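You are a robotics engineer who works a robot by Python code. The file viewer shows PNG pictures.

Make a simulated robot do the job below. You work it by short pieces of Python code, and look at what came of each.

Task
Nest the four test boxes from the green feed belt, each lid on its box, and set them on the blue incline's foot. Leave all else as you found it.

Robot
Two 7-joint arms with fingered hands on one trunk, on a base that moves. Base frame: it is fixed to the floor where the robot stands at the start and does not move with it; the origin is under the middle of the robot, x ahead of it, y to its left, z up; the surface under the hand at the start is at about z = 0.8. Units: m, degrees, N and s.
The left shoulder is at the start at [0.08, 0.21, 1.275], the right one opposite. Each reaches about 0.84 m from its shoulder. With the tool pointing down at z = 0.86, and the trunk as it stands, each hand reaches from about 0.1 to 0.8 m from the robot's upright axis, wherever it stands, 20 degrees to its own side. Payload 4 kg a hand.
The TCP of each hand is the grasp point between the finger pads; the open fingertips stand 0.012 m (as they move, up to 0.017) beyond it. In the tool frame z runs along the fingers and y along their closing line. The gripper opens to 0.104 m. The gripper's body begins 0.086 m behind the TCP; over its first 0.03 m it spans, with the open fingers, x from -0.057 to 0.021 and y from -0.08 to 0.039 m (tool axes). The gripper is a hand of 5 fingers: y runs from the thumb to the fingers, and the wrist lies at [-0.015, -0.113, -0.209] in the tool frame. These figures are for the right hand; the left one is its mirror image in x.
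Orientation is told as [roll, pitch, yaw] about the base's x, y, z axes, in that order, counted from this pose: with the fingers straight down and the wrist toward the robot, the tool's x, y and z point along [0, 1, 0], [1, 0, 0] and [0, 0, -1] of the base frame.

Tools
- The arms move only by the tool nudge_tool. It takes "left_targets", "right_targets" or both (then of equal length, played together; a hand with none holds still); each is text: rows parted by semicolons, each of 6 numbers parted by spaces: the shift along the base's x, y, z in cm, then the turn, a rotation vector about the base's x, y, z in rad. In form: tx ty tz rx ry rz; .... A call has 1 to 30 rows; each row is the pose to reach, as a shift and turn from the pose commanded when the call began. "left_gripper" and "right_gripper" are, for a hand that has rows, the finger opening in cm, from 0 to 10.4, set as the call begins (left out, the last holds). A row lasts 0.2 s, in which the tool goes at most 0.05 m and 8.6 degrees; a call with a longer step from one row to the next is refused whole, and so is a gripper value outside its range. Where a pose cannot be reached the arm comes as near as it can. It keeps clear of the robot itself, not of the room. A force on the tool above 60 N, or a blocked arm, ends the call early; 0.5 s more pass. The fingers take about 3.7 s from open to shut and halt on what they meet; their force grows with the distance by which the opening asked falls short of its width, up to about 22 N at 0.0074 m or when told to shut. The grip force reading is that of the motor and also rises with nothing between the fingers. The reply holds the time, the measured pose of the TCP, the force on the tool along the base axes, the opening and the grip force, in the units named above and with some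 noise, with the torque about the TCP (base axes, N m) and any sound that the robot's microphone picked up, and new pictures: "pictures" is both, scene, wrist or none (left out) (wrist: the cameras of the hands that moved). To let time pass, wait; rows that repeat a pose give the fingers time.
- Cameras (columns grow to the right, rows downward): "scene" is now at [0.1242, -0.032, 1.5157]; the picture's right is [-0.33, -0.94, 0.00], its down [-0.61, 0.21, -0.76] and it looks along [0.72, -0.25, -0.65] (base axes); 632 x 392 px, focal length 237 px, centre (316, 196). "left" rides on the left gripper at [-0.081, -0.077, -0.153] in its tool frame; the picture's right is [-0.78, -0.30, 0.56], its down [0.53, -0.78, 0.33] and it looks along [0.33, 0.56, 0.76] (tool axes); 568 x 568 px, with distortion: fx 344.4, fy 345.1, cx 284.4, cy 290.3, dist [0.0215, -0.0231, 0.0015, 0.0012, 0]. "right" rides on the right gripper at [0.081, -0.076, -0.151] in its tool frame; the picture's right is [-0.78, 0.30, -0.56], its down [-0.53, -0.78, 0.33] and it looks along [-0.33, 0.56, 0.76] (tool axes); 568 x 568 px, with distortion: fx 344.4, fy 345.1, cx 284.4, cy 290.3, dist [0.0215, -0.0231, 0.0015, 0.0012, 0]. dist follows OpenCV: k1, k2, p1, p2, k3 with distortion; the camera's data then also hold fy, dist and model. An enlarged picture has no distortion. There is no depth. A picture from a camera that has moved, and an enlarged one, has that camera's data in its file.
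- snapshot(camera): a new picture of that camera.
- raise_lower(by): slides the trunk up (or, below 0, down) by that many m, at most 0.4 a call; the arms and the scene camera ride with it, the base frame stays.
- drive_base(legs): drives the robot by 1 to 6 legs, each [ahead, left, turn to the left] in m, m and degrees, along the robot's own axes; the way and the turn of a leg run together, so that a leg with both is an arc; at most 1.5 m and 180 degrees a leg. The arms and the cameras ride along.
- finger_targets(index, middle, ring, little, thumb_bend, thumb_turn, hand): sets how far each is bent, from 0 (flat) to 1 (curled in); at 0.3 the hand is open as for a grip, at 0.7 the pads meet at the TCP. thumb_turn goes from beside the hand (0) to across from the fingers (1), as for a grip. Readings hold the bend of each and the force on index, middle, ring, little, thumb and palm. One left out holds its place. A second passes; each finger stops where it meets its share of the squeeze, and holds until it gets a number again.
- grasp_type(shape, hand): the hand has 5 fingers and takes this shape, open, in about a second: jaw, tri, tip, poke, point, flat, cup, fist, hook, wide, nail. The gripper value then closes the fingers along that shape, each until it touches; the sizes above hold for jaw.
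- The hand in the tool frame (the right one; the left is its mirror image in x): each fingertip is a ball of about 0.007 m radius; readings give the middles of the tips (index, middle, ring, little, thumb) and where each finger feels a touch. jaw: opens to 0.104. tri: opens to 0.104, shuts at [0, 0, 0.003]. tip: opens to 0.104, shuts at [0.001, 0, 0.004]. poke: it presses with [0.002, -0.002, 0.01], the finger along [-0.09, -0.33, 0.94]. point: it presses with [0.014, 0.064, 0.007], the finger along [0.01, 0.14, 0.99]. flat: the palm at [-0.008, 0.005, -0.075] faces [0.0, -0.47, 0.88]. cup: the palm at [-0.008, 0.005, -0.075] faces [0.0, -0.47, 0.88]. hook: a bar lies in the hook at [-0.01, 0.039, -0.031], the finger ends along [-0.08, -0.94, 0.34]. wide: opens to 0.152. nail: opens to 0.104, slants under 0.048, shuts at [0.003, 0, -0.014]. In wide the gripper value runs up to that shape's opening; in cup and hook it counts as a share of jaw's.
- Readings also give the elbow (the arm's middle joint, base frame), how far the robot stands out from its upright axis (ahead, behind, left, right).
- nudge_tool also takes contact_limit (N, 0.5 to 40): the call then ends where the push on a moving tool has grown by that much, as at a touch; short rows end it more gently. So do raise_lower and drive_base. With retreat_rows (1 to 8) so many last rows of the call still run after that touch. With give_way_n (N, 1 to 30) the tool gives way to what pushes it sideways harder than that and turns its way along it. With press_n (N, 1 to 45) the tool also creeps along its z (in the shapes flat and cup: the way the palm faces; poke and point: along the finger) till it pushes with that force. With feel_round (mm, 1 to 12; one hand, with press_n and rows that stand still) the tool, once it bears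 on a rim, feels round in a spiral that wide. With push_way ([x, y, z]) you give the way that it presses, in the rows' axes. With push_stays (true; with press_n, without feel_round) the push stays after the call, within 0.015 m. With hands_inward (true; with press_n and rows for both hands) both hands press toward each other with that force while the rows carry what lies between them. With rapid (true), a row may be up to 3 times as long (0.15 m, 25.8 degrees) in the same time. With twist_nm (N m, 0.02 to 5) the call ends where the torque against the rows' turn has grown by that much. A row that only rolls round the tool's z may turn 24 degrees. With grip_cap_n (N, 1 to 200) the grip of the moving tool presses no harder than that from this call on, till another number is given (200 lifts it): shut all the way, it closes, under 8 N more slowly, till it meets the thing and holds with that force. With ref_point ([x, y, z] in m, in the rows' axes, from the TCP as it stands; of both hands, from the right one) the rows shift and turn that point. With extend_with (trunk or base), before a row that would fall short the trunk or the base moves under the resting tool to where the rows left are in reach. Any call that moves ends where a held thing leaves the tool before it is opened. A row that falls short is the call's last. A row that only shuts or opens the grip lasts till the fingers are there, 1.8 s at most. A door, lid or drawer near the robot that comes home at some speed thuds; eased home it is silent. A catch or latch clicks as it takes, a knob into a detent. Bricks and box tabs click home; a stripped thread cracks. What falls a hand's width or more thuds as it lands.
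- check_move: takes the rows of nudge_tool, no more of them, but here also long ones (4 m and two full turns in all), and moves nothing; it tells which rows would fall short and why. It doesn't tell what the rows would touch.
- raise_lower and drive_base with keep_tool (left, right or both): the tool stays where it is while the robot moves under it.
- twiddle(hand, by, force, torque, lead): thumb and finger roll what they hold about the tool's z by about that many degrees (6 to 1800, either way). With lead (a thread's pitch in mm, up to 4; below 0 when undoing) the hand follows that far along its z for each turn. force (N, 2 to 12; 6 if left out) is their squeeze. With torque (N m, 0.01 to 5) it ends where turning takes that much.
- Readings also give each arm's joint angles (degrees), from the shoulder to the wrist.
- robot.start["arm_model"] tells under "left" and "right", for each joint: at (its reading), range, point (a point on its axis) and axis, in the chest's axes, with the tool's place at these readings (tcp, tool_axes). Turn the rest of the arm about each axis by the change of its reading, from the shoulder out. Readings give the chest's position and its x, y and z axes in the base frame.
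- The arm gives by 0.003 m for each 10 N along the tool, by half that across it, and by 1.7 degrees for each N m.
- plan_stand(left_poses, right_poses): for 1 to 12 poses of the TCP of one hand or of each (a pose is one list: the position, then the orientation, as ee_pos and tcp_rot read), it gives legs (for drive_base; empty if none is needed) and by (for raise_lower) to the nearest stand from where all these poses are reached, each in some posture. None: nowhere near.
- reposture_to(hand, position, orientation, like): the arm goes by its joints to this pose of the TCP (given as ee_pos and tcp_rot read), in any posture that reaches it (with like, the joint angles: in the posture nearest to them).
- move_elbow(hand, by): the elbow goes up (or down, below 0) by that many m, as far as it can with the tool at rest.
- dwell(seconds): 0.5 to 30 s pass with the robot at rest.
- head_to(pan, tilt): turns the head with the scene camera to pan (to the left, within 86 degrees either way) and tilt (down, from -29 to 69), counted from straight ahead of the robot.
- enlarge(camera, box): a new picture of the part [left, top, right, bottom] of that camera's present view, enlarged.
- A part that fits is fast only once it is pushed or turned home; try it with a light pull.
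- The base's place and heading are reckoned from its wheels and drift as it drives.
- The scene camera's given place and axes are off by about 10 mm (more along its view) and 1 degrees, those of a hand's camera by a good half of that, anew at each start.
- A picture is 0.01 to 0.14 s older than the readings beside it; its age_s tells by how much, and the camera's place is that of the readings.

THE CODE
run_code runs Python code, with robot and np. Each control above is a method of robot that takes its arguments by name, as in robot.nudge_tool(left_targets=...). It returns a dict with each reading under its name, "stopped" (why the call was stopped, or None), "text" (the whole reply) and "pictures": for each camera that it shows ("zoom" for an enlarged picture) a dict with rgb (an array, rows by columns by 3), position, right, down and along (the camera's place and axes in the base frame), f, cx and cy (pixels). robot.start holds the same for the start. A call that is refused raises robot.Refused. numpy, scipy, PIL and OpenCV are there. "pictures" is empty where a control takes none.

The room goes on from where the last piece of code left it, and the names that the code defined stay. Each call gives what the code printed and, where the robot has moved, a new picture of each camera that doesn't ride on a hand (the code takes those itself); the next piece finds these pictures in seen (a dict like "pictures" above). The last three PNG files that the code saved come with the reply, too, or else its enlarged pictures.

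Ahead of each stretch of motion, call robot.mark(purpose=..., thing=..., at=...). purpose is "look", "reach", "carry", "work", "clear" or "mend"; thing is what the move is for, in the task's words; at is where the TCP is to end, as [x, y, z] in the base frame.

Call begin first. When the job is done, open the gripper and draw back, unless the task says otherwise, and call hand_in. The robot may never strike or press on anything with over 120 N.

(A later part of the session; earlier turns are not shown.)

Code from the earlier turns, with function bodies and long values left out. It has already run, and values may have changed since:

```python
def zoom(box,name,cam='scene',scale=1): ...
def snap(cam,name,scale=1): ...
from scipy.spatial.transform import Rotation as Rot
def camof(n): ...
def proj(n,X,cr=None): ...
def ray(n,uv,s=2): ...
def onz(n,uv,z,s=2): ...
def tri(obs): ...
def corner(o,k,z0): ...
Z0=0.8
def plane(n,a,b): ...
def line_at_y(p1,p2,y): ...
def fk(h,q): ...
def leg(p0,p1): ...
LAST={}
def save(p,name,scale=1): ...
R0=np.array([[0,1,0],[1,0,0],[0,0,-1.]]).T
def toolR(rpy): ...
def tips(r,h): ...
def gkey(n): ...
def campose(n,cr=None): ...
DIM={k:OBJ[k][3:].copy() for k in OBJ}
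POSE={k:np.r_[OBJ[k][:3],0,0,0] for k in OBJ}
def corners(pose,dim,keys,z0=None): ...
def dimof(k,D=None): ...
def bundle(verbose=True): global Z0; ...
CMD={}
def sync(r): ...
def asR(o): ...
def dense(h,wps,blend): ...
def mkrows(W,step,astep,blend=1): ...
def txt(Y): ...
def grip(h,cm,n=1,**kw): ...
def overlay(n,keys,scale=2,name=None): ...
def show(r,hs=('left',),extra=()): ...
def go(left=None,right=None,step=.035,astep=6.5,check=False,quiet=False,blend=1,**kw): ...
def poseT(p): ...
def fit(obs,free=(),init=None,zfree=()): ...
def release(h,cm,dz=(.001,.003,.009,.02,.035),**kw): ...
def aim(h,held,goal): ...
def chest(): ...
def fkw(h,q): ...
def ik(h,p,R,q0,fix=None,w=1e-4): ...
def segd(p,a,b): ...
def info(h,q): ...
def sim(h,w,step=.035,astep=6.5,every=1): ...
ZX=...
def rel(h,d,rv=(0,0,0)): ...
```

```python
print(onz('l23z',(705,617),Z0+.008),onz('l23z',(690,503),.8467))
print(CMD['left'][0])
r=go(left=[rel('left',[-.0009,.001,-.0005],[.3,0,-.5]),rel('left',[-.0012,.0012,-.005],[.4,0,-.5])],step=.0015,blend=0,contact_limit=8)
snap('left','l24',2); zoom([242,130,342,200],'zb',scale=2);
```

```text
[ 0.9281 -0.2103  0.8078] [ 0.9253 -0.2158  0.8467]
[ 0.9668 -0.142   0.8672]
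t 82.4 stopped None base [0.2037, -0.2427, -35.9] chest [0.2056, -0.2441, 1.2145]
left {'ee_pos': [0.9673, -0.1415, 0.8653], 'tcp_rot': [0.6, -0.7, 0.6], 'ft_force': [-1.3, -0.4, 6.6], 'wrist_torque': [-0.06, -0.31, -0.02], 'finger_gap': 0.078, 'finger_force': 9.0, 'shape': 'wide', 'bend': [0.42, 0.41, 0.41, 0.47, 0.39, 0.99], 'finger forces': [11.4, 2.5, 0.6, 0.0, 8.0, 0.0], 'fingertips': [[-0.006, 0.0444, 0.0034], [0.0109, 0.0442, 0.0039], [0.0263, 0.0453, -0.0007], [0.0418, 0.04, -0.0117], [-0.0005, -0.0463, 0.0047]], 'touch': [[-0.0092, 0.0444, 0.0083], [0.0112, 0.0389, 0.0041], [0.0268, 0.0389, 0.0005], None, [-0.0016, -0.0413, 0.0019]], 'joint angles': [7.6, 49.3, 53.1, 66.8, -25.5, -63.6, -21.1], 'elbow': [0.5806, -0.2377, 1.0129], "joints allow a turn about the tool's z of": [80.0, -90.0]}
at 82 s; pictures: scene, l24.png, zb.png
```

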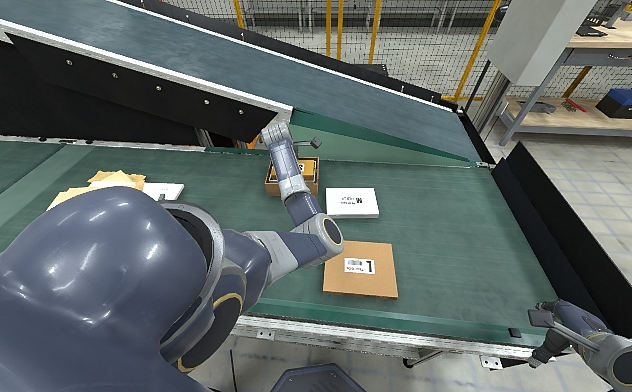

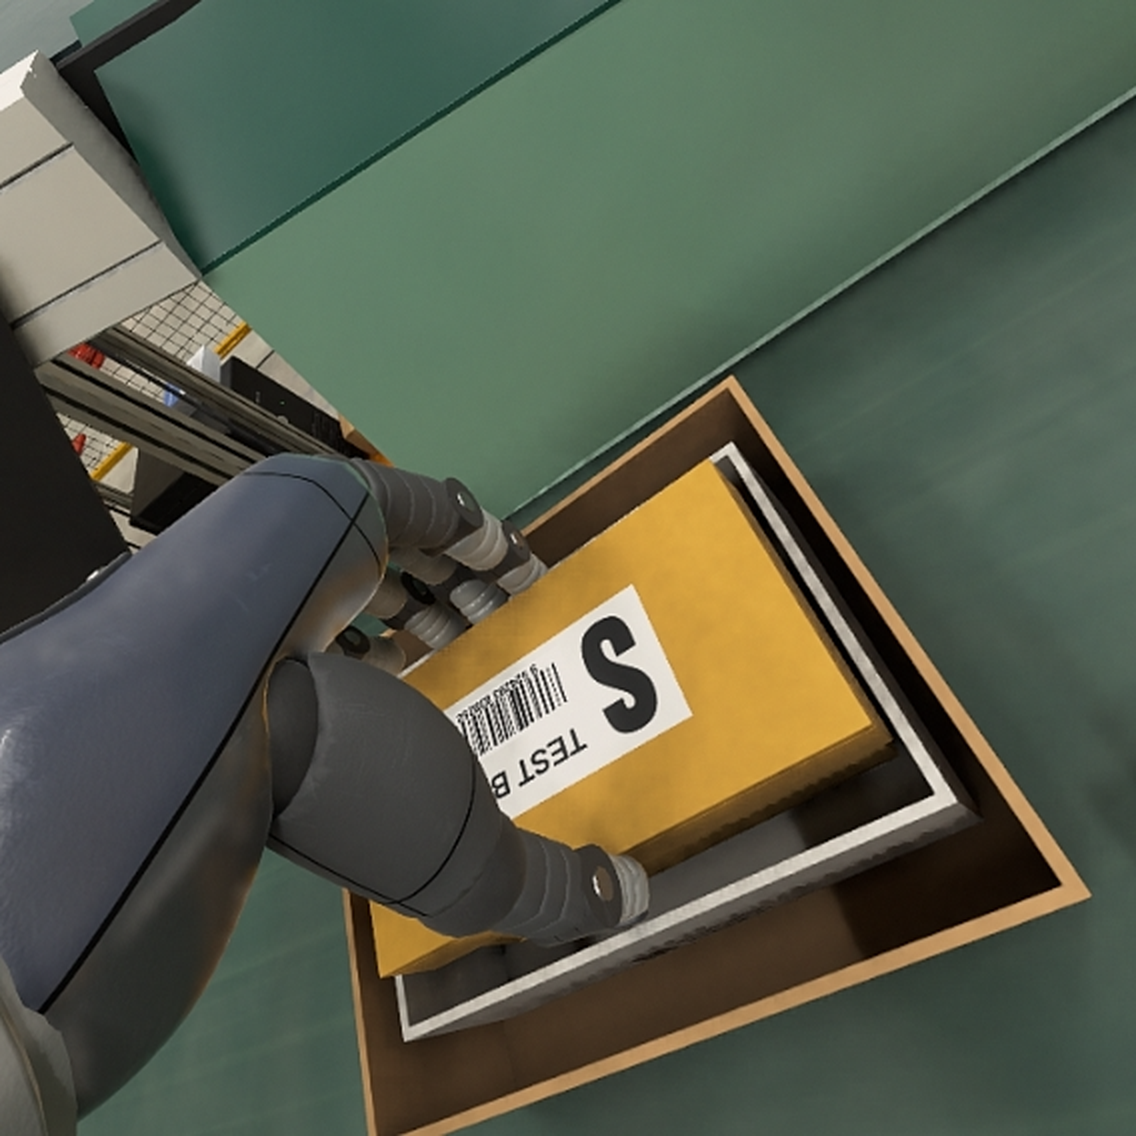

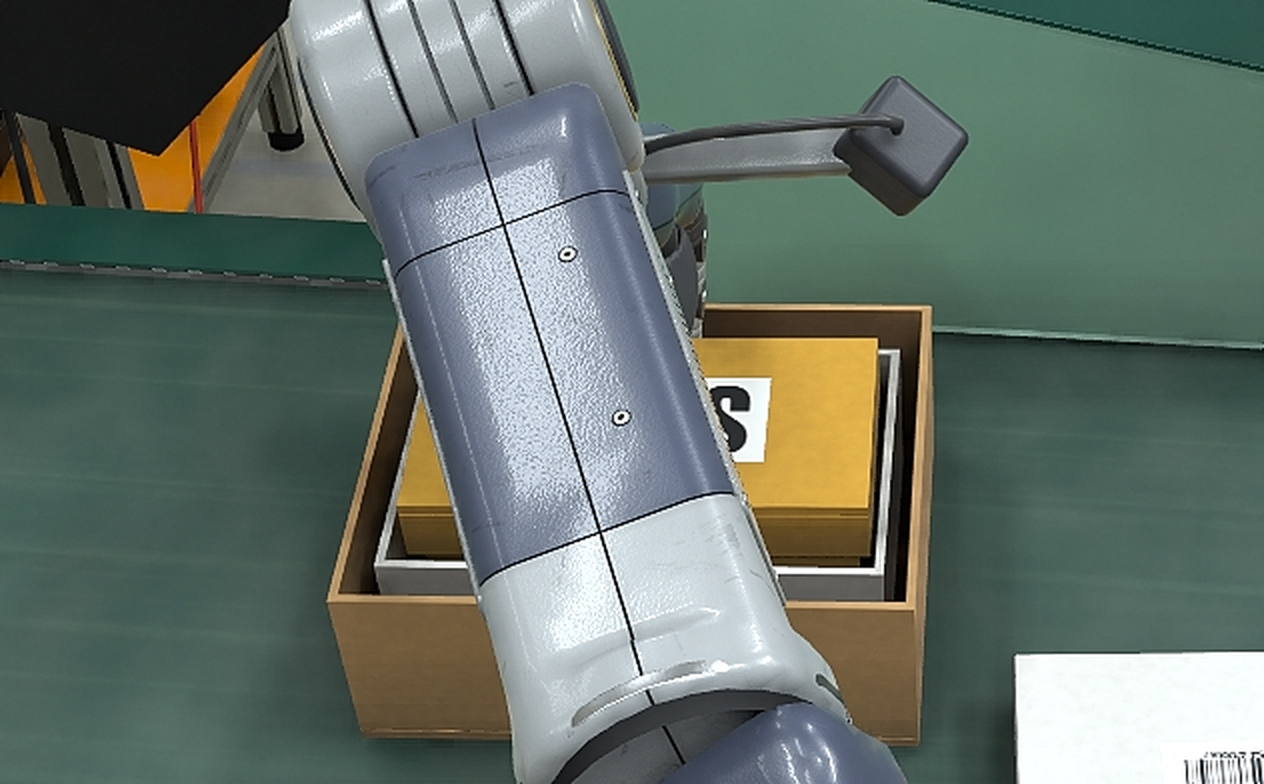

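```python
robot.mark(purpose='clear',thing='lid of test box S',at=list(CMD['left'][0]+[0,0,.02]))
r=release('left',9.0,dz=(.0008,.0015,.003,.009,.02))
snap('left','l25',2); zoom([242,130,342,200],'zc',scale=2);
```

```text
t 85.4 stopped None base [0.2036, -0.2427, -35.9] chest [0.2066, -0.2435, 1.2148]
left {'ee_pos': [0.9653, -0.1387, 0.8821], 'tcp_rot': [0.5, 0.1, 0.7], 'ft_force': [0.6, -0.3, 0.3], 'wrist_torque': [0.0, -0.01, 0.01], 'finger_gap': 0.0912, 'finger_force': 0.0, 'shape': 'wide', 'bend': [0.35, 0.34, 0.36, 0.35, 0.35, 0.97], 'finger forces': [0.0, 0.0, 0.0, 0.0, 0.0, 0.1], 'fingertips': [[-0.0068, 0.0518, 0.0035], [0.0111, 0.0534, 0.0033], [0.0275, 0.0506, -0.0003], [0.043, 0.0539, -0.0173], [0.0003, -0.0544, 0.0032]], 'joint angles': [7.7, 50.5, 52.3, 68.6, -26.2, -66.9, -21.3], 'elbow': [0.5838, -0.2398, 1.0159], "joints allow a turn about the tool's z of": [80.0, -90.0]}
at 85 s; pictures: scene, l25.png, zc.png
```

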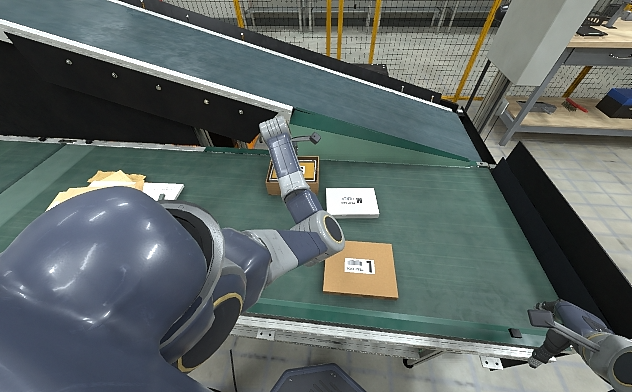

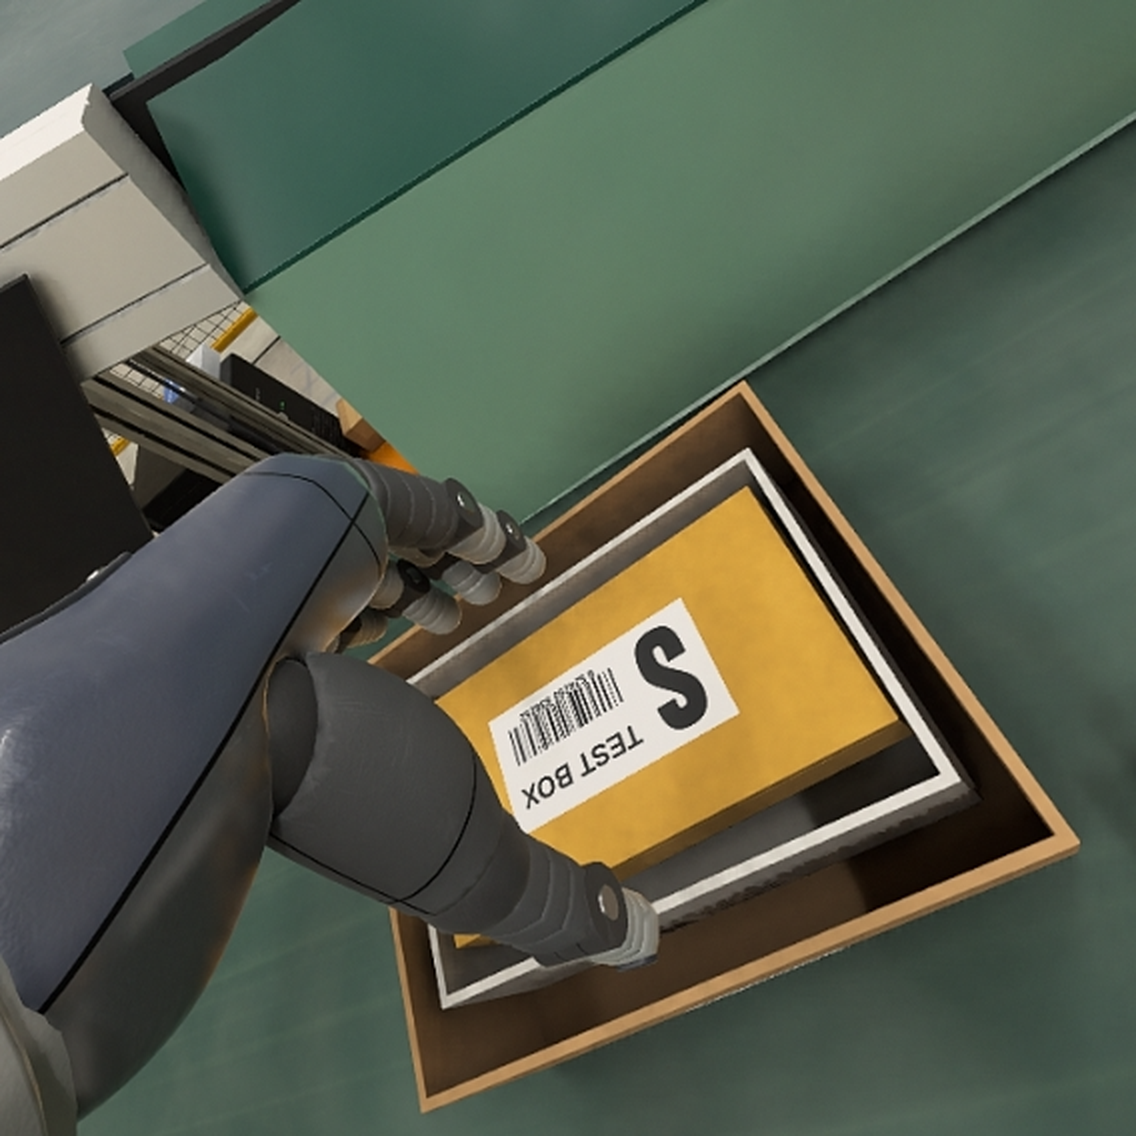

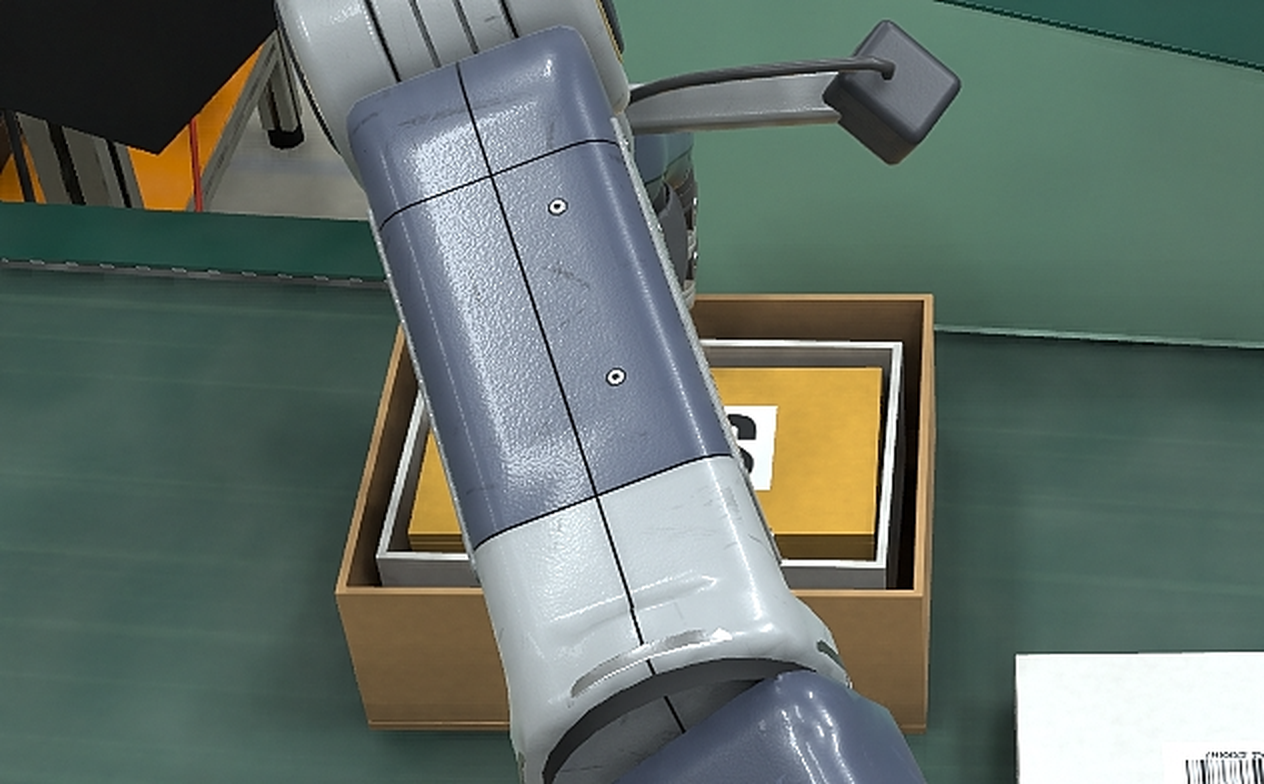

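```python
fit({'L_2':{'l25':dict(tFR=(744,379),tNR=(1080,842),tNL=(422,1114)),'zc':dict(tFR=(932,294),tNR=(923,596),tNL=(335,592),bNL=(369,730),bNR=(926,732))},
 'M_2':{'l25':dict(tFR=(749,447),tNR=(961,782),tNL=(444,1009)),'zc':dict(tFR=(902,342),tNR=(887,567),tNL=(377,557))},
 'Sl_h':{'l25':dict(tFR=(749,486),tNR=(899,719),tNL=(456,949)),'zc':dict(tFR=(881,367),tNR=(874,533),tNL=(408,534))},
 'Ml':{'zc':dict(tFL=(1015,655))}},free=['Sl_h'])
print(corners(POSE['Sl_h'],DIM['Sl'],['tFL','tFR','tNL','tNR']))
```

```text
[('L_2', 'l25', 1.1), ('L_2', 'zc', 1.6), ('M_2', 'l25', 1.1), ('M_2', 'zc', 1.5), ('Sl_h', 'l25', 1.6), ('Sl_h', 'zc', 0.7), ('Ml', 'zc', 0.2)]
L_2 [ 0.9616 -0.1416  0.0001] rpy [0.03 0.01 0.65] sd [0.0006 0.0006 0.0002] [0.05 0.06 0.11]
M_2 [ 0.9646 -0.1406  0.0042] rpy [ 0.    0.02 -0.6 ] sd [0.0006 0.0006 0.0002] [0.06 0.06 0.13]
Sl_h [ 0.9665 -0.141   0.0309] rpy [-0.15  0.13  0.83] sd [0.0007 0.0006 0.0004] [0.33 0.48 0.19]
Ml [ 0.8503 -0.3458  0.    ] rpy [ 0.   -0.    1.94] sd [0.0007 0.0006 0.0002] [0.06 0.06 0.22]
[[ 1.0053 -0.0666  0.8516]
 [ 1.0074 -0.2141  0.852 ]
 [ 0.9257 -0.0677  0.8518]
 [ 0.9278 -0.2153  0.8522]]
at 85 s; pictures: none, as the robot has not moved
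```

```python
pl=POSE['Ml']; yl=np.degrees(pl[2])
robot.mark(purpose='reach',thing='lid of test box M',at=[pl[0],pl[1],.816])
r=go(left=[([.94,-.185,.892],None),([.875,-.30,.882],[0,0,1.5]),([pl[0],pl[1]-.002,.85],[0,0,yl])],step=.026,left_gripper=13.2)
snap('left','l26',2); zoom([242,130,342,200],'zd',scale=2); overlay('l26',['Ml'])
```

```text
t 88.9 stopped None base [0.2037, -0.2427, -35.9] chest [0.2065, -0.2455, 1.2143]
left {'ee_pos': [0.8499, -0.3464, 0.8486], 'tcp_rot': [0.2, 0.4, 1.8], 'ft_force': [1.1, -0.3, -0.8], 'wrist_torque': [0.01, 0.0, 0.02], 'finger_gap': 0.1323, 'finger_force': 0.1, 'shape': 'wide', 'bend': [0.23, 0.22, 0.21, 0.13, 0.0, 1.0], 'finger forces': [0.1, 0.0, 0.0, 0.0, 0.0, 0.1], 'fingertips': [[-0.0057, 0.0719, -0.0056], [0.0121, 0.0726, -0.0053], [0.0279, 0.0724, -0.0086], [0.0434, 0.0701, -0.0293], [0.0008, -0.0732, -0.0067]], 'joint angles': [-28.7, 38.2, 51.8, 80.0, -39.0, -68.1, 14.3], 'elbow': [0.4519, -0.2871, 0.9716], "joints allow a turn about the tool's z of": [140.0, -100.0]}
l26 Ml {'tFL': (376, 699), 'tFR': (744, 437), 'tNL': (437, 1041), 'tNR': (986, 790), 'bFL': (414, 709), 'bFR': (766, 467), 'bNL': (482, 1029), 'bNR': (993, 798)}
at 89 s; pictures: scene, l26.png, zd.png
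```

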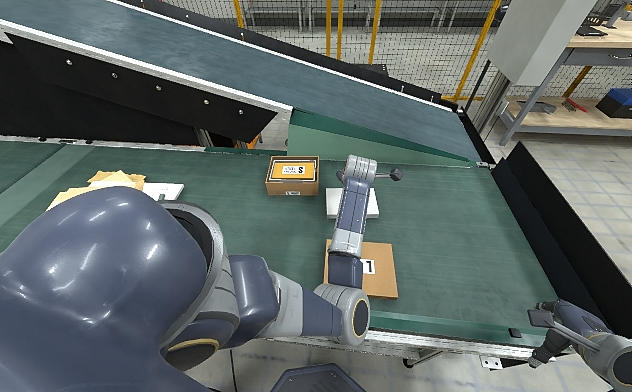

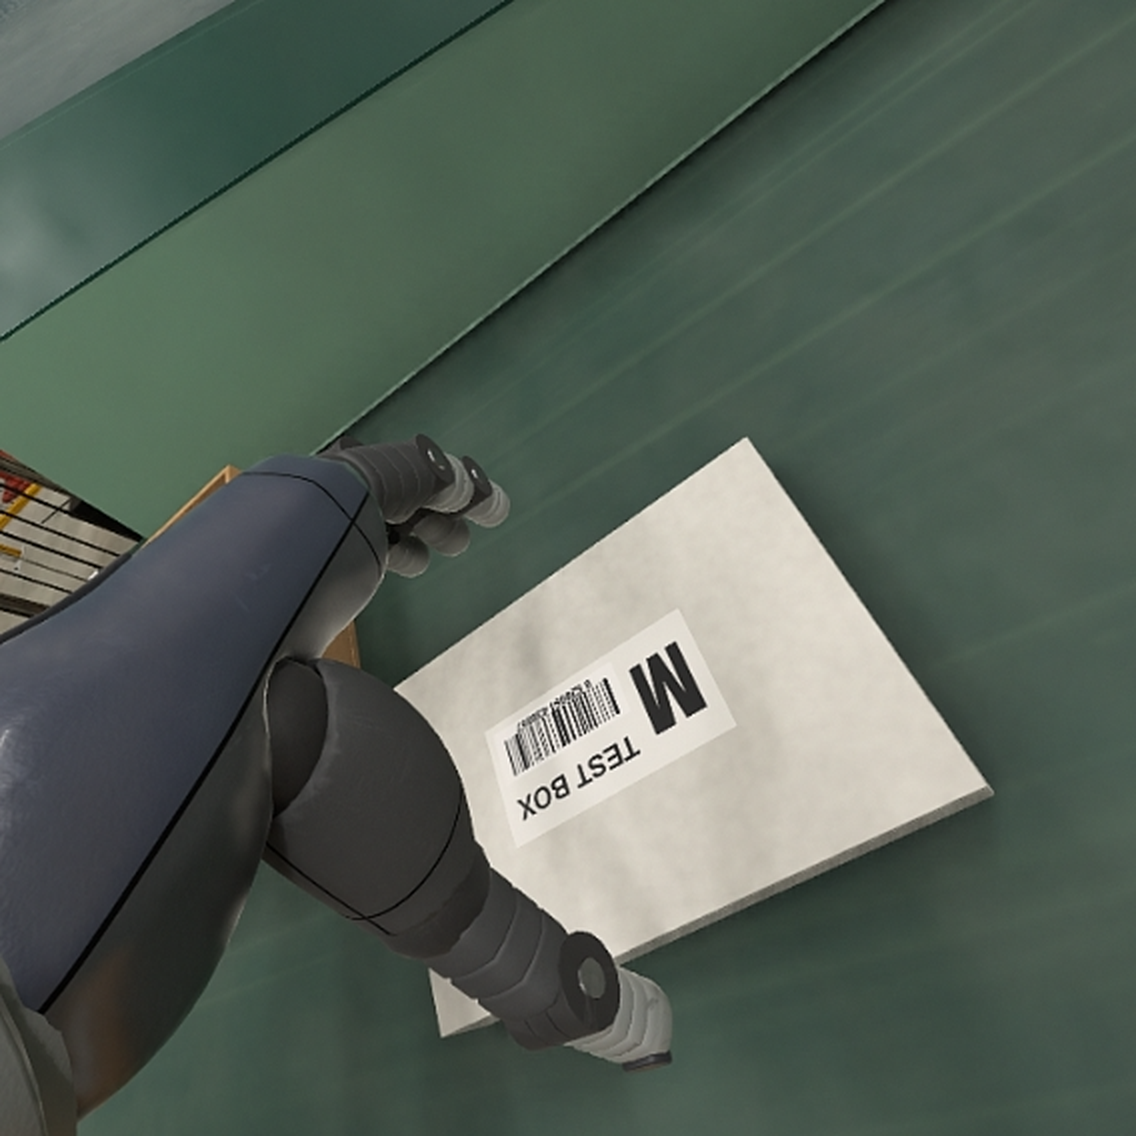

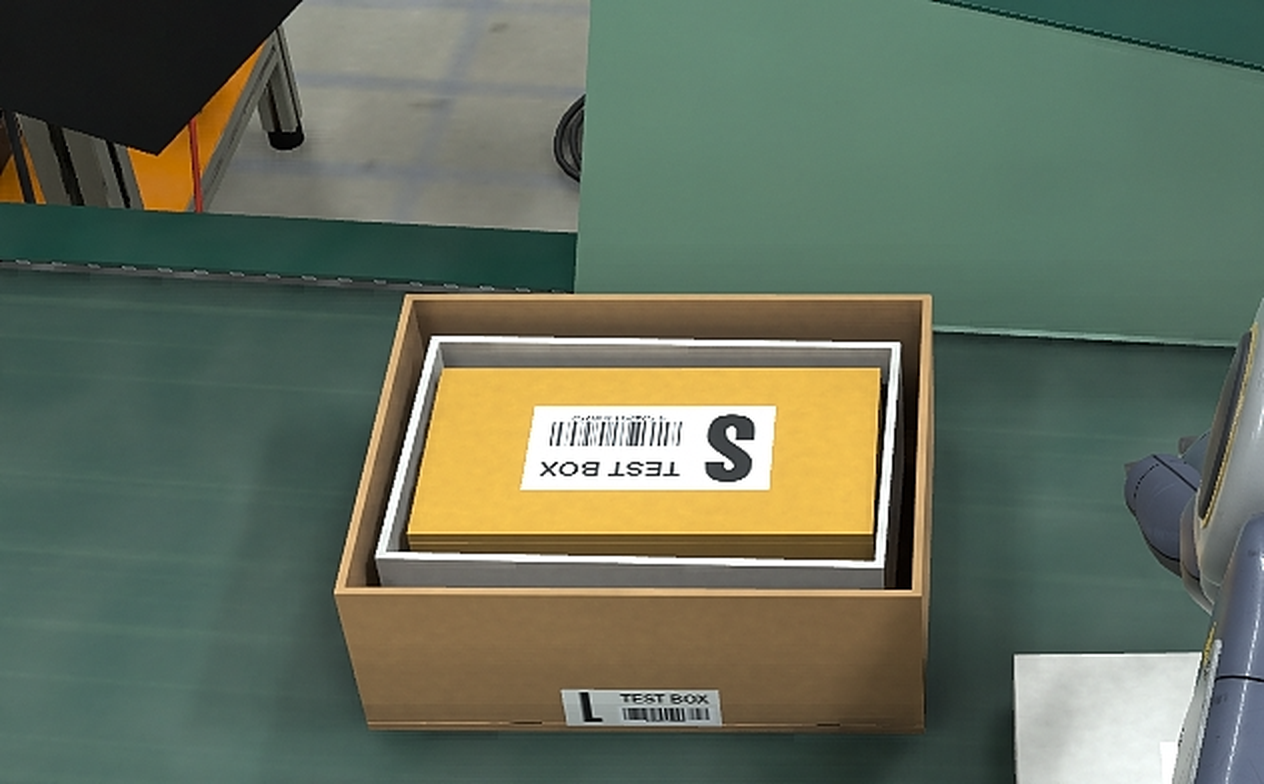

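```python
r=go(left=[([pl[0]+.0005,pl[1]-.0035,.8166],[0,-.6,yl])],step=.012,left_gripper=12.8)
r=grip('left',10.2,n=3,grip_cap_n=9)
snap('left','l27',2);
```

```text
t 90.3 stopped None base [0.2037, -0.2427, -35.9] chest [0.2065, -0.2455, 1.2143]
left {'ee_pos': [0.8501, -0.3485, 0.8148], 'tcp_rot': [-0.3, -0.7, 1.8], 'ft_force': [-0.1, -0.6, 0.2], 'wrist_torque': [0.02, 0.01, 0.01], 'finger_gap': 0.127, 'finger_force': 0.0, 'shape': 'wide', 'bend': [0.23, 0.23, 0.22, 0.16, 0.0, 1.0], 'finger forces': [0.0, 0.0, 0.0, 0.0, 0.0, 0.1], 'fingertips': [[-0.006, 0.0709, -0.0034], [0.0107, 0.0707, -0.0035], [0.0274, 0.0719, -0.0072], [0.043, 0.0673, -0.0275], [0.0001, -0.0711, -0.0052]], 'joint angles': [-29.2, 34.8, 52.3, 76.8, -37.8, -62.5, 17.7], 'elbow': [0.4422, -0.2712, 0.9649], "joints allow a turn about the tool's z of": [130.0, -90.0]}
t 91.6 stopped None base [0.2036, -0.2427, -35.9] chest [0.2063, -0.2454, 1.2144]
left {'ee_pos': [0.8514, -0.3485, 0.8172], 'tcp_rot': [-0.3, -0.8, 1.8], 'ft_force': [0.4, -0.6, 2.4], 'mean force': [-0.09, 0.01, 1.69], 'wrist_torque': [-0.02, -0.02, -0.02], 'finger_gap': 0.1097, 'finger_force': 9.1, 'shape': 'wide', 'bend': [0.27, 0.28, 0.28, 0.33, 0.37, 0.97], 'finger forces': [6.7, 2.9, 1.4, 0.0, 10.1, 0.0], 'fingertips': [[-0.0056, 0.0635, -0.0003], [0.0108, 0.0629, 0.0018], [0.0267, 0.0623, -0.0024], [0.043, 0.0555, -0.0177], [0.0003, -0.0654, -0.0012]], 'touch': [[-0.0055, 0.0581, -0.0039], [0.0112, 0.0579, 0.0024], [0.0273, 0.0584, -0.0021], None, [0.0002, -0.0585, -0.0045]], 'joint angles': [-29.2, 34.9, 52.2, 76.9, -37.8, -62.5, 17.6], 'elbow': [0.4422, -0.2712, 0.9649], "joints allow a turn about the tool's z of": [130.0, -90.0]}
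at 92 s; pictures: scene, l27.png
```

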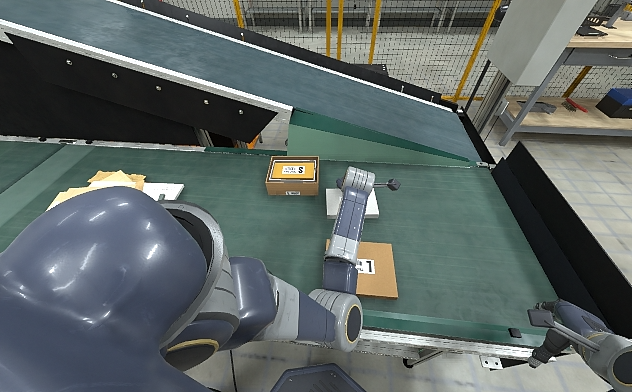

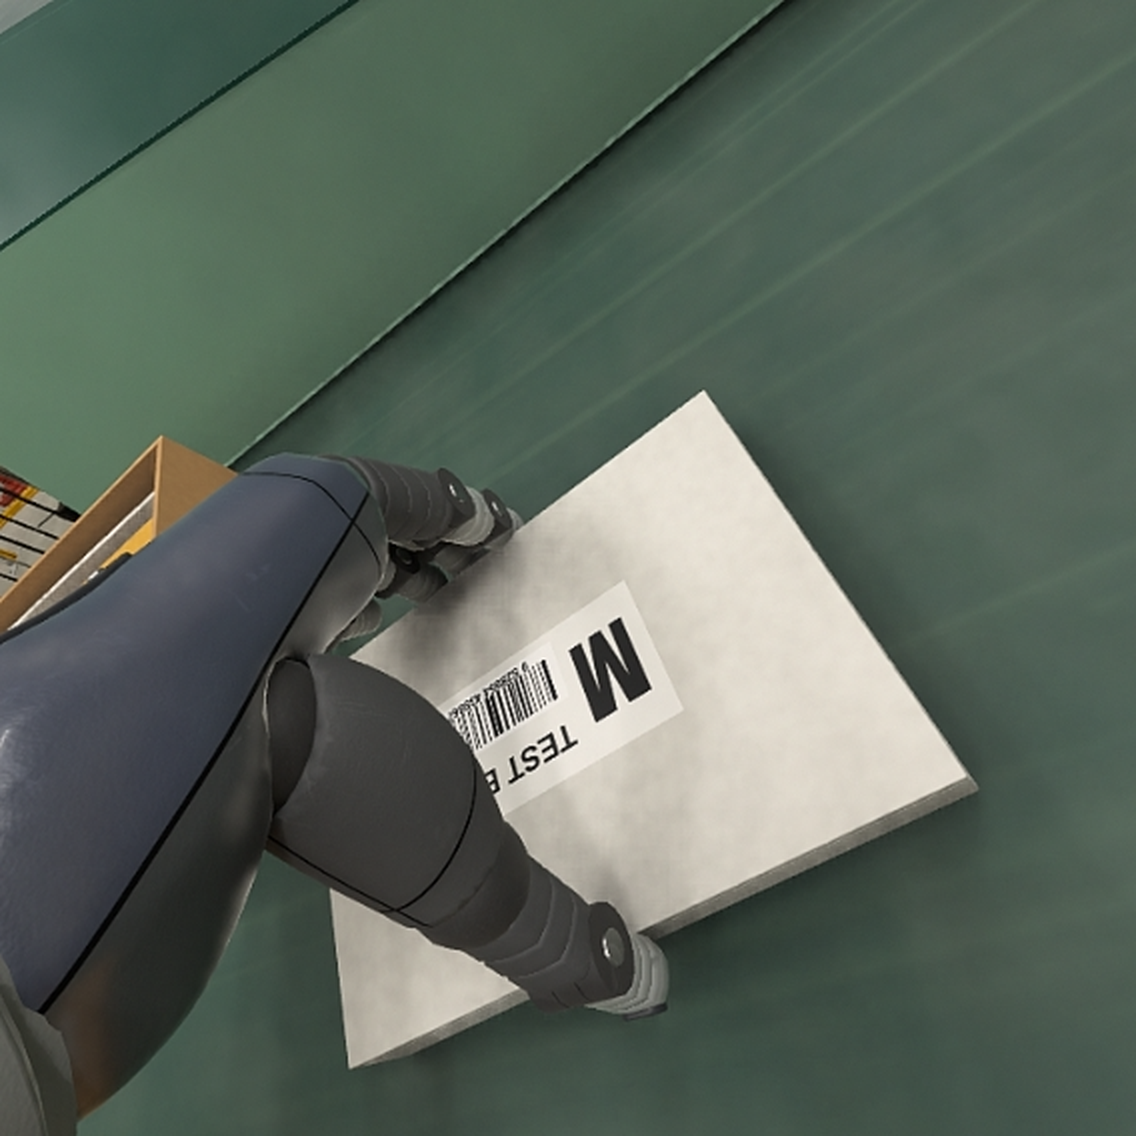

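```python
pM=POSE['M_2']; p=CMD['left'][0]
robot.mark(purpose='carry',thing='lid of test box M',at=[pM[0],pM[1],0.868])
yM=np.degrees(pM[2])
w=[(p+[.002,.002,.045],None),([.865,-.325,.895],[0,-.6,1.5]),([.95,-.17,.898],[0,-.6,yM]),([pM[0]+.001,pM[1]-.0035,.889],[0,-.6,yM])]
r=go(left=w,step=.024)
snap('left','l28',2); zoom([242,130,342,200],'ze',scale=2);
```

```text
t 95.2 stopped None base [0.2036, -0.2427, -35.9] chest [0.2066, -0.2436, 1.2151]
left {'ee_pos': [0.9669, -0.1425, 0.8869], 'tcp_rot': [-0.2, -0.7, -0.2], 'ft_force': [-0.1, -0.9, -0.7], 'wrist_torque': [-0.04, -0.01, 0.03], 'finger_gap': 0.1103, 'finger_force': 8.8, 'shape': 'wide', 'bend': [0.28, 0.28, 0.28, 0.33, 0.38, 0.97], 'finger forces': [6.9, 3.2, 1.0, 0.0, 11.2, 0.0], 'fingertips': [[-0.0056, 0.0635, -0.0003], [0.0108, 0.0629, 0.0018], [0.0282, 0.0635, -0.0022], [0.043, 0.0555, -0.0177], [0.0003, -0.0654, -0.0012]], 'touch': [[-0.006, 0.0581, -0.0023], [0.0115, 0.0585, 0.0016], [0.0284, 0.0583, -0.0028], None, [0.0001, -0.0588, -0.0035]], 'joint angles': [7.7, 50.6, 52.1, 69.2, -24.7, -67.4, -22.2], 'elbow': [0.5815, -0.2412, 1.0144], "joints allow a turn about the tool's z of": [80.0, -90.0]}
at 95 s; pictures: scene, l28.png, ze.png
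```

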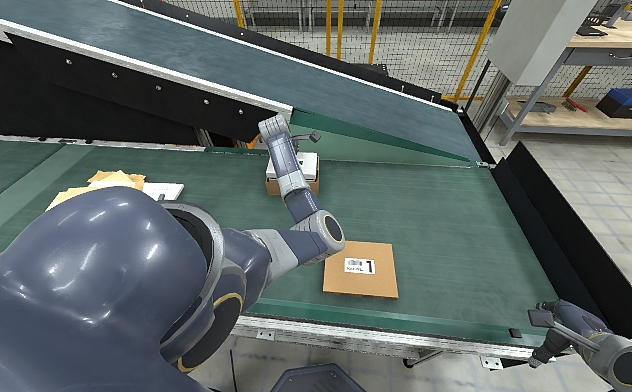

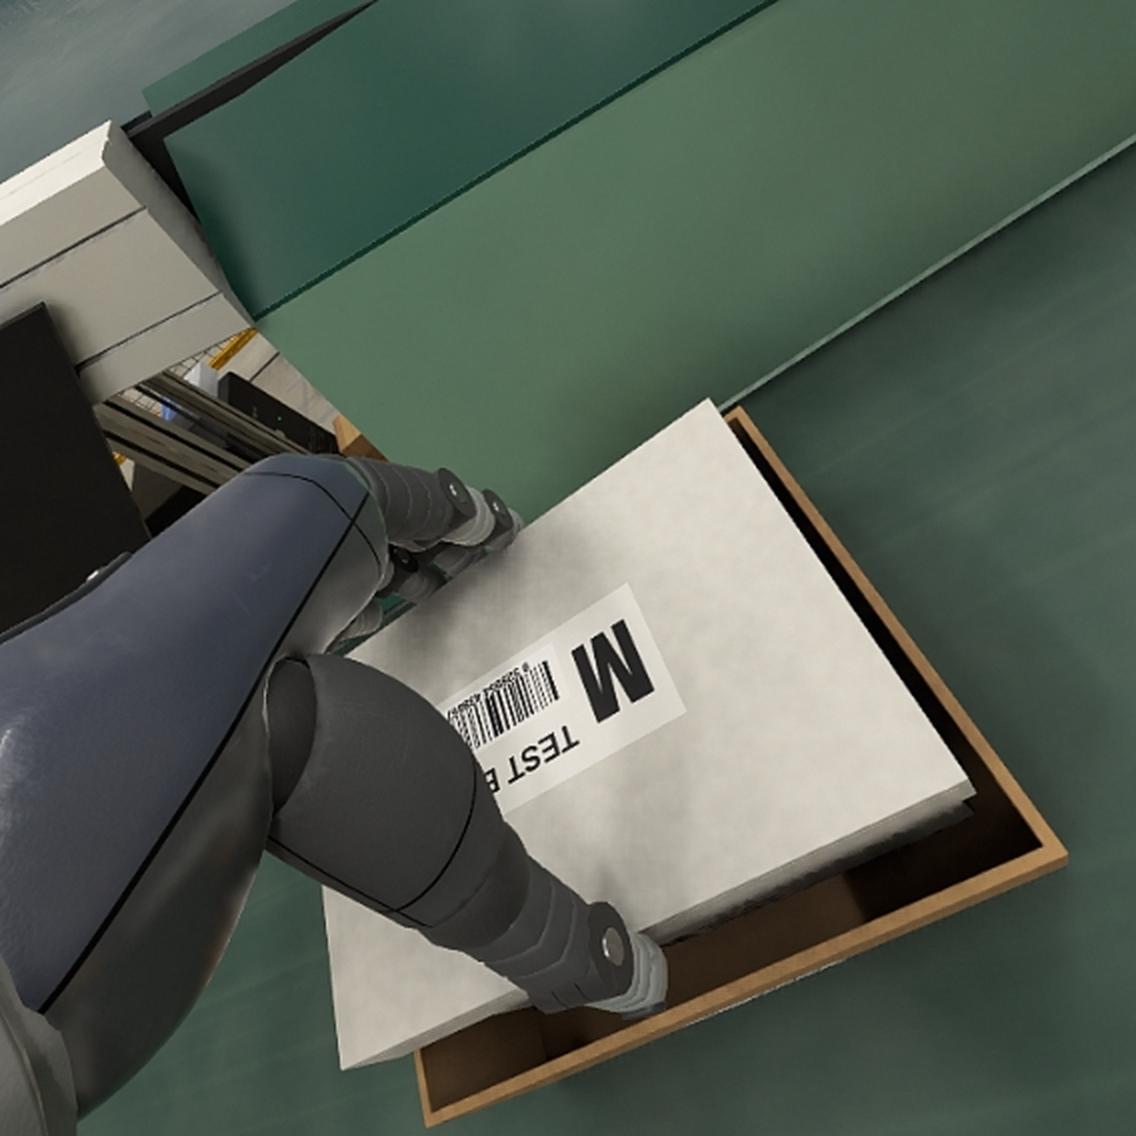

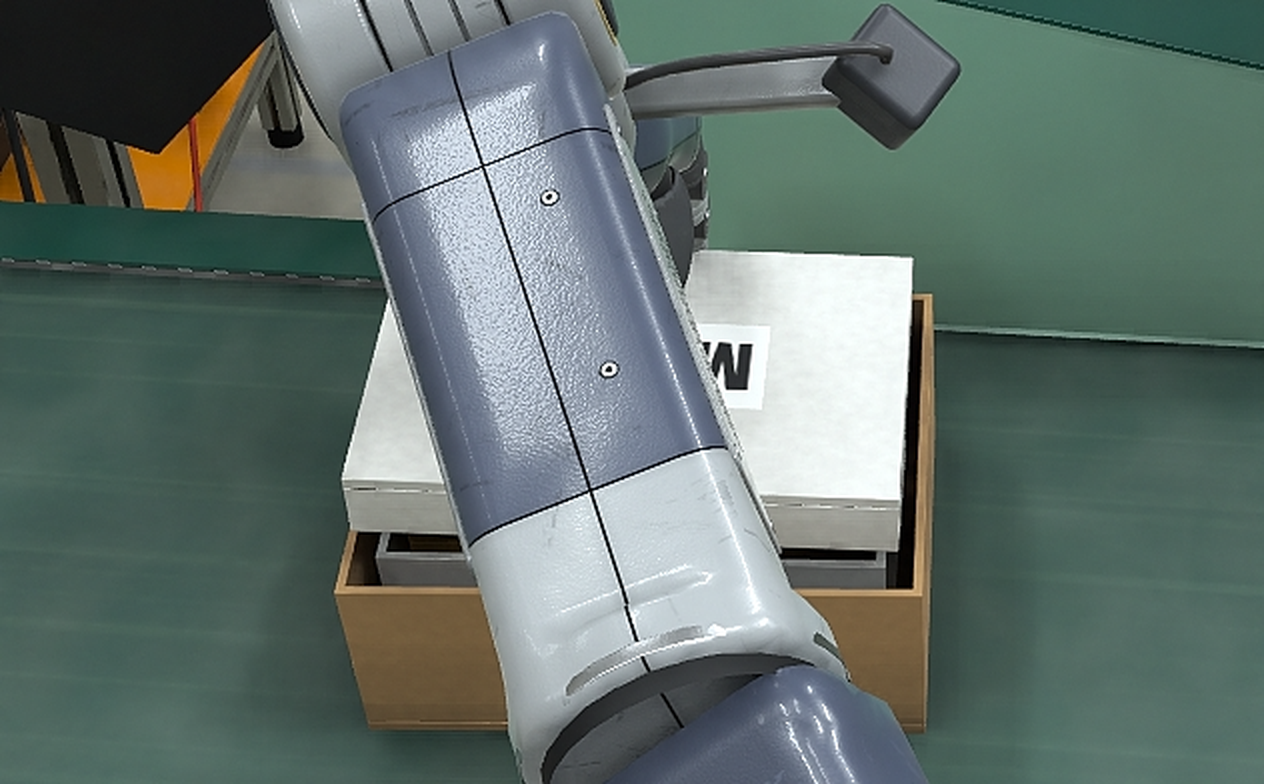

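```python
REF={'L_2':{'l25':dict(tFR=(744,379),tNR=(1080,842),tNL=(422,1114)),'zd':dict(tFL=(407,294),tFR=(931,295),tNR=(922,597),tNL=(334,593),bNL=(368,731),bNR=(925,733))},
 'M_2':{'l25':dict(tFR=(749,447),tNR=(961,782),tNL=(444,1009)),'zd':dict(tFL=(432,336),tFR=(901,342),tNR=(886,568),tNL=(376,557))}}
fit({'L_2':{**REF['L_2'],'l28':dict(tFR=(739,405),tNR=(1068,853),tNL=(427,1129)),'ze':dict(tFR=(932,294),tNR=(923,596),tNL=(335,592),bNL=(369,730),bNR=(926,732))},
 'M_2':{**REF['M_2'],'ze':dict(tNR=(887,567),tNL=(377,557)),'l28':dict(bNR=(974,813))},
 'Ml_h':{'l28':dict(tFR=(708,397),tNR=(968,780),tNL=(341,1070),bNR=(976,794)),'ze':dict(tFR=(912,257),tNR=(899,500),tNL=(341,479),bNL=(351,530),bNR=(897,551))}},free=['Ml_h'],init={'Ml_h':[.965,-.14,0,.07,0,0]})
print(CMD['left'][0],LAST['left_ee_pos'],LAST['left_tcp_rot'])
```

```text
[('L_2', 'l25', 1.5), ('L_2', 'zd', 2.1), ('L_2', 'l28', 1.0), ('L_2', 'ze', 1.5), ('M_2', 'l25', 1.4), ('M_2', 'zd', 1.5), ('M_2', 'ze', 1.5), ('M_2', 'l28', 2.0), ('Ml_h', 'l28', 0.4), ('Ml_h', 'ze', 0.9)]
L_2 [ 0.9612 -0.1414  0.    ] rpy [ 0.04 -0.01  0.63] sd [0.0005 0.0005 0.0002] [0.05 0.05 0.08]
M_2 [ 0.9644 -0.1404  0.0042] rpy [ 0.02  0.02 -0.58] sd [0.0005 0.0005 0.0002] [0.06 0.06 0.11]
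Ml_h [ 0.9647 -0.1398  0.0683] rpy [ 2.07  0.07 -0.05] sd [0.0005 0.0005 0.0004] [0.2  0.27 0.11]
[ 0.9656 -0.1441  0.889 ] [0.9669, -0.1425, 0.8869] [-0.2, -0.7, -0.2]
at 95 s; pictures: none, as the robot has not moved
```

```python
pM=POSE['M_2']
pt,Rt=aim('left',POSE['Ml_h'],[pM[0],pM[1]-.0004,pM[2]+.002,.0595,0,0]); print(pt,Rot.from_matrix(Rt@R0.T).as_euler('xyz',degrees=True))
e=(CMD['left'][0]-LAST['left_ee_pos'])*.4
r=go(left=[(pt+e+[0,0,.005],Rt),(pt+e,Rt)],step=.004,astep=1.2,blend=0)
snap('left','l29',2); zoom([242,130,342,200],'zf',scale=2);
```

```text
[ 0.9665 -0.1428  0.8781] [-2.2713 -0.775  -0.5855]
t 97.0 stopped None base [0.2037, -0.2427, -35.9] chest [0.2066, -0.2436, 1.2151]
left {'ee_pos': [0.967, -0.1432, 0.8773], 'tcp_rot': [-2.0, -0.6, -0.8], 'ft_force': [0.8, 0.4, 0.2], 'wrist_torque': [-0.01, 0.0, 0.0], 'finger_gap': 0.1098, 'finger_force': 8.9, 'shape': 'wide', 'bend': [0.28, 0.28, 0.28, 0.33, 0.37, 0.97], 'finger forces': [6.6, 2.8, 1.2, 0.0, 10.4, 0.0], 'fingertips': [[-0.0064, 0.0636, 0.0013], [0.0108, 0.0629, 0.0018], [0.0271, 0.0635, -0.0015], [0.043, 0.0555, -0.0177], [0.0003, -0.0654, -0.0012]], 'touch': [[-0.0063, 0.0575, -0.003], [0.0117, 0.0571, 0.0021], [0.0271, 0.0564, -0.0033], None, [0.0, -0.0593, -0.0042]], 'joint angles': [8.6, 50.1, 53.0, 68.2, -22.3, -66.8, -23.5], 'elbow': [0.5828, -0.2356, 1.0143], "joints allow a turn about the tool's z of": [80.0, -100.0]}
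at 97 s; pictures: scene, l29.png, zf.png
```

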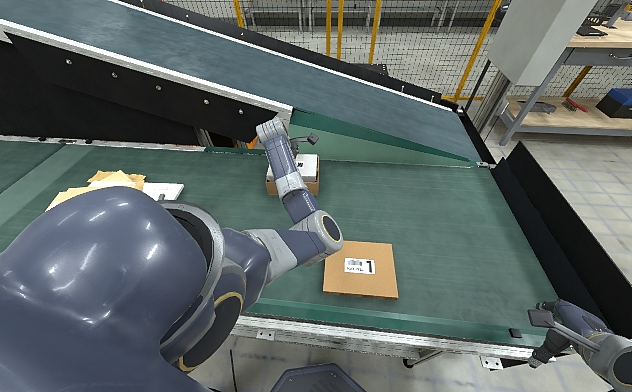

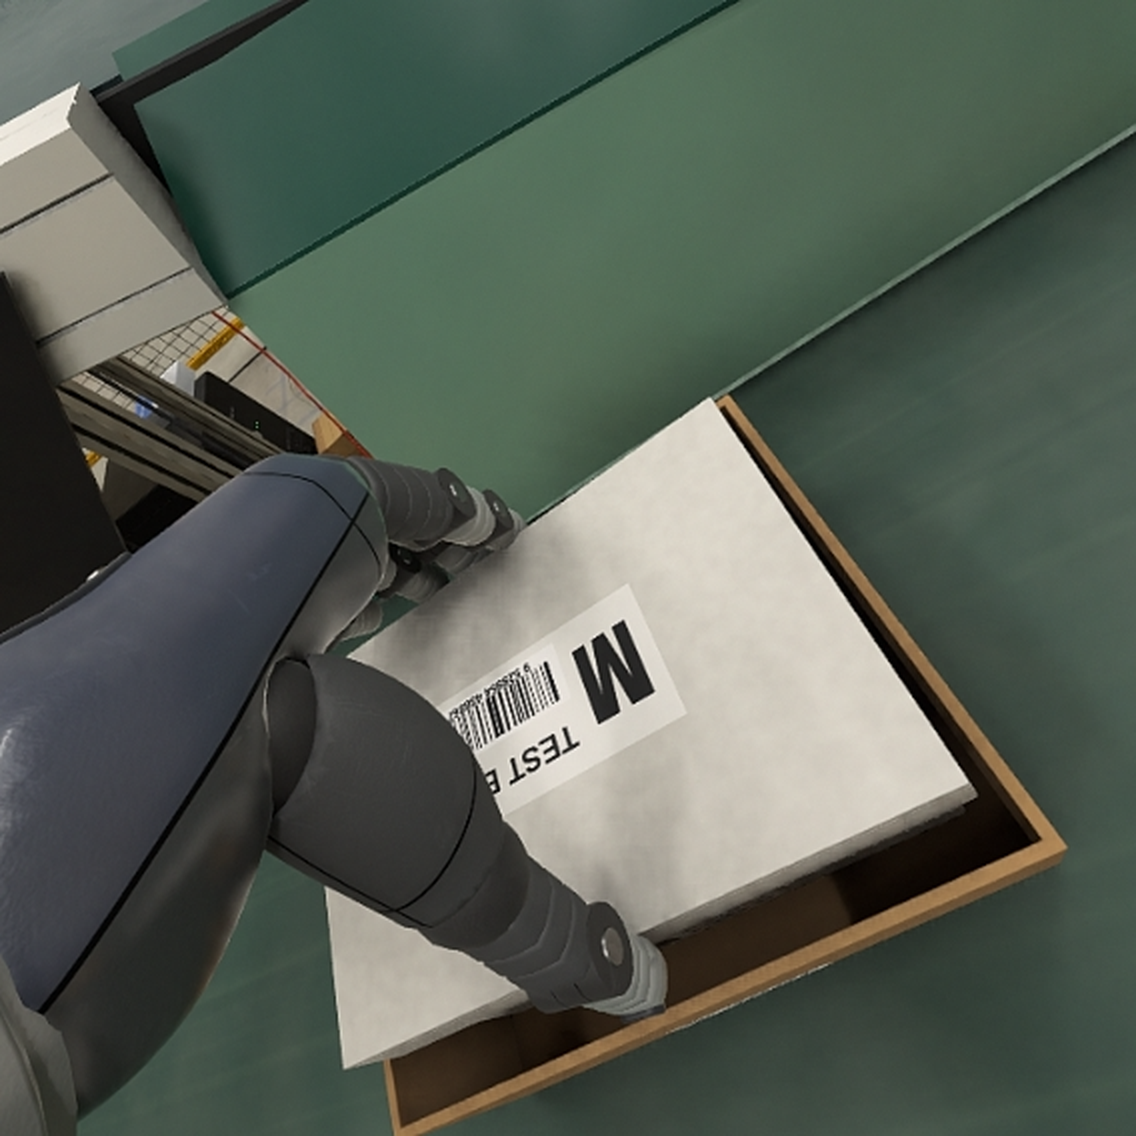

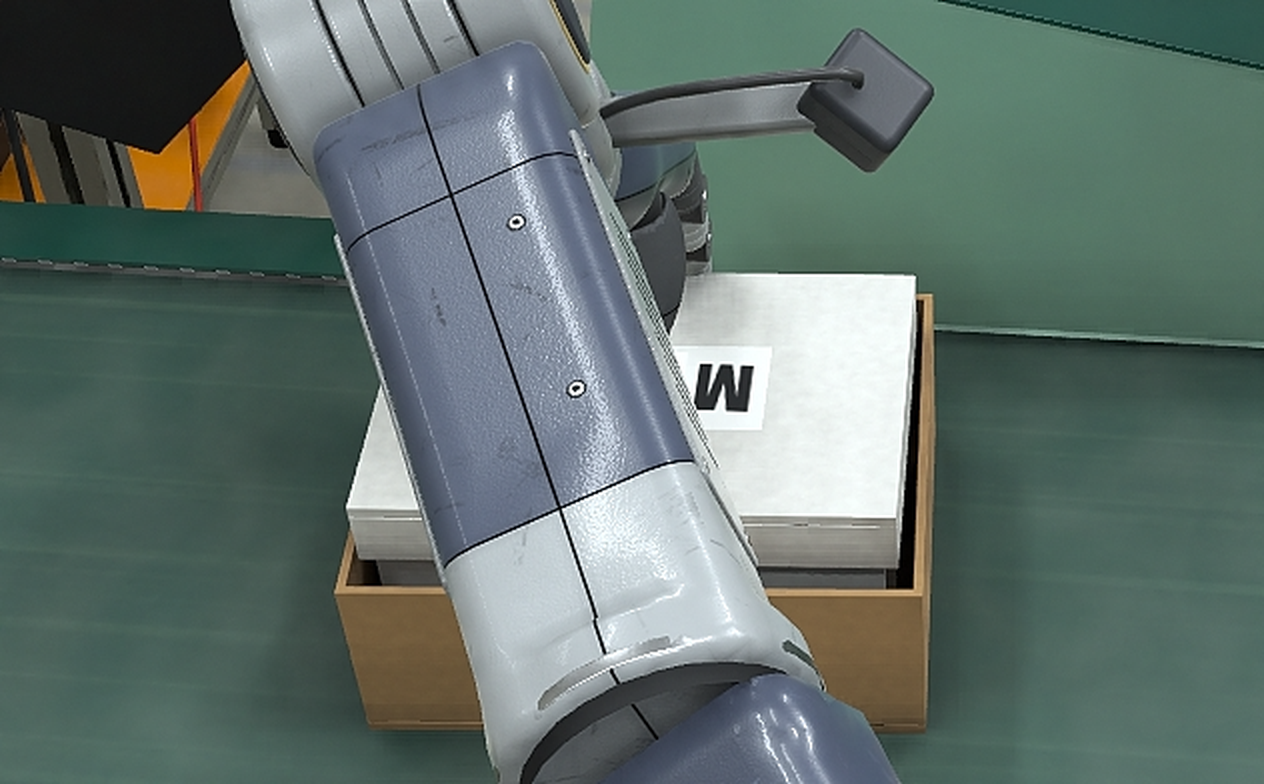

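```python
LZ=dict(tFR=(932,294),tNR=(923,596),tNL=(335,592),bNL=(369,730),bNR=(926,732))
fit({'L_2':{**REF['L_2'],'l29':dict(tFR=(729,394),tNR=(1059,839),bNR=(1067,850)),'zf':LZ},
 'M_2':{**REF['M_2']},
 'Ml_h':{'l29':dict(tFR=(710,396),tNR=(969,782),tNL=(343,1069),bNR=(978,796)),'zf':dict(tFR=(915,275),tNR=(896,518),tNL=(346,508),bNL=(359,559),bNR=(897,569))}},free=['Ml_h'])
print(CMD['left'][0],LAST['left_ee_pos'],LAST['left_tcp_rot'])
```

```text
[('L_2', 'l25', 1.4), ('L_2', 'zd', 2.3), ('L_2', 'l29', 11.2), ('L_2', 'zf', 1.6), ('M_2', 'l25', 1.1), ('M_2', 'zd', 1.6), ('Ml_h', 'l29', 0.6), ('Ml_h', 'zf', 1.8)]
L_2 [ 0.9621 -0.1416 -0.0001] rpy [ 0.04 -0.01  0.64] sd [0.0005 0.0005 0.0002] [0.05 0.05 0.08]
M_2 [ 0.965  -0.1406  0.0042] rpy [ 0.02  0.01 -0.59] sd [0.0006 0.0005 0.0002] [0.06 0.06 0.12]
Ml_h [ 0.9638 -0.1407  0.0598] rpy [-0.24  0.29 -0.79] sd [0.0006 0.0005 0.0005] [0.21 0.28 0.12]
[ 0.966  -0.1434  0.879 ] [0.967, -0.1432, 0.8773] [-2.0, -0.6, -0.8]
at 97 s; pictures: none, as the robot has not moved
```

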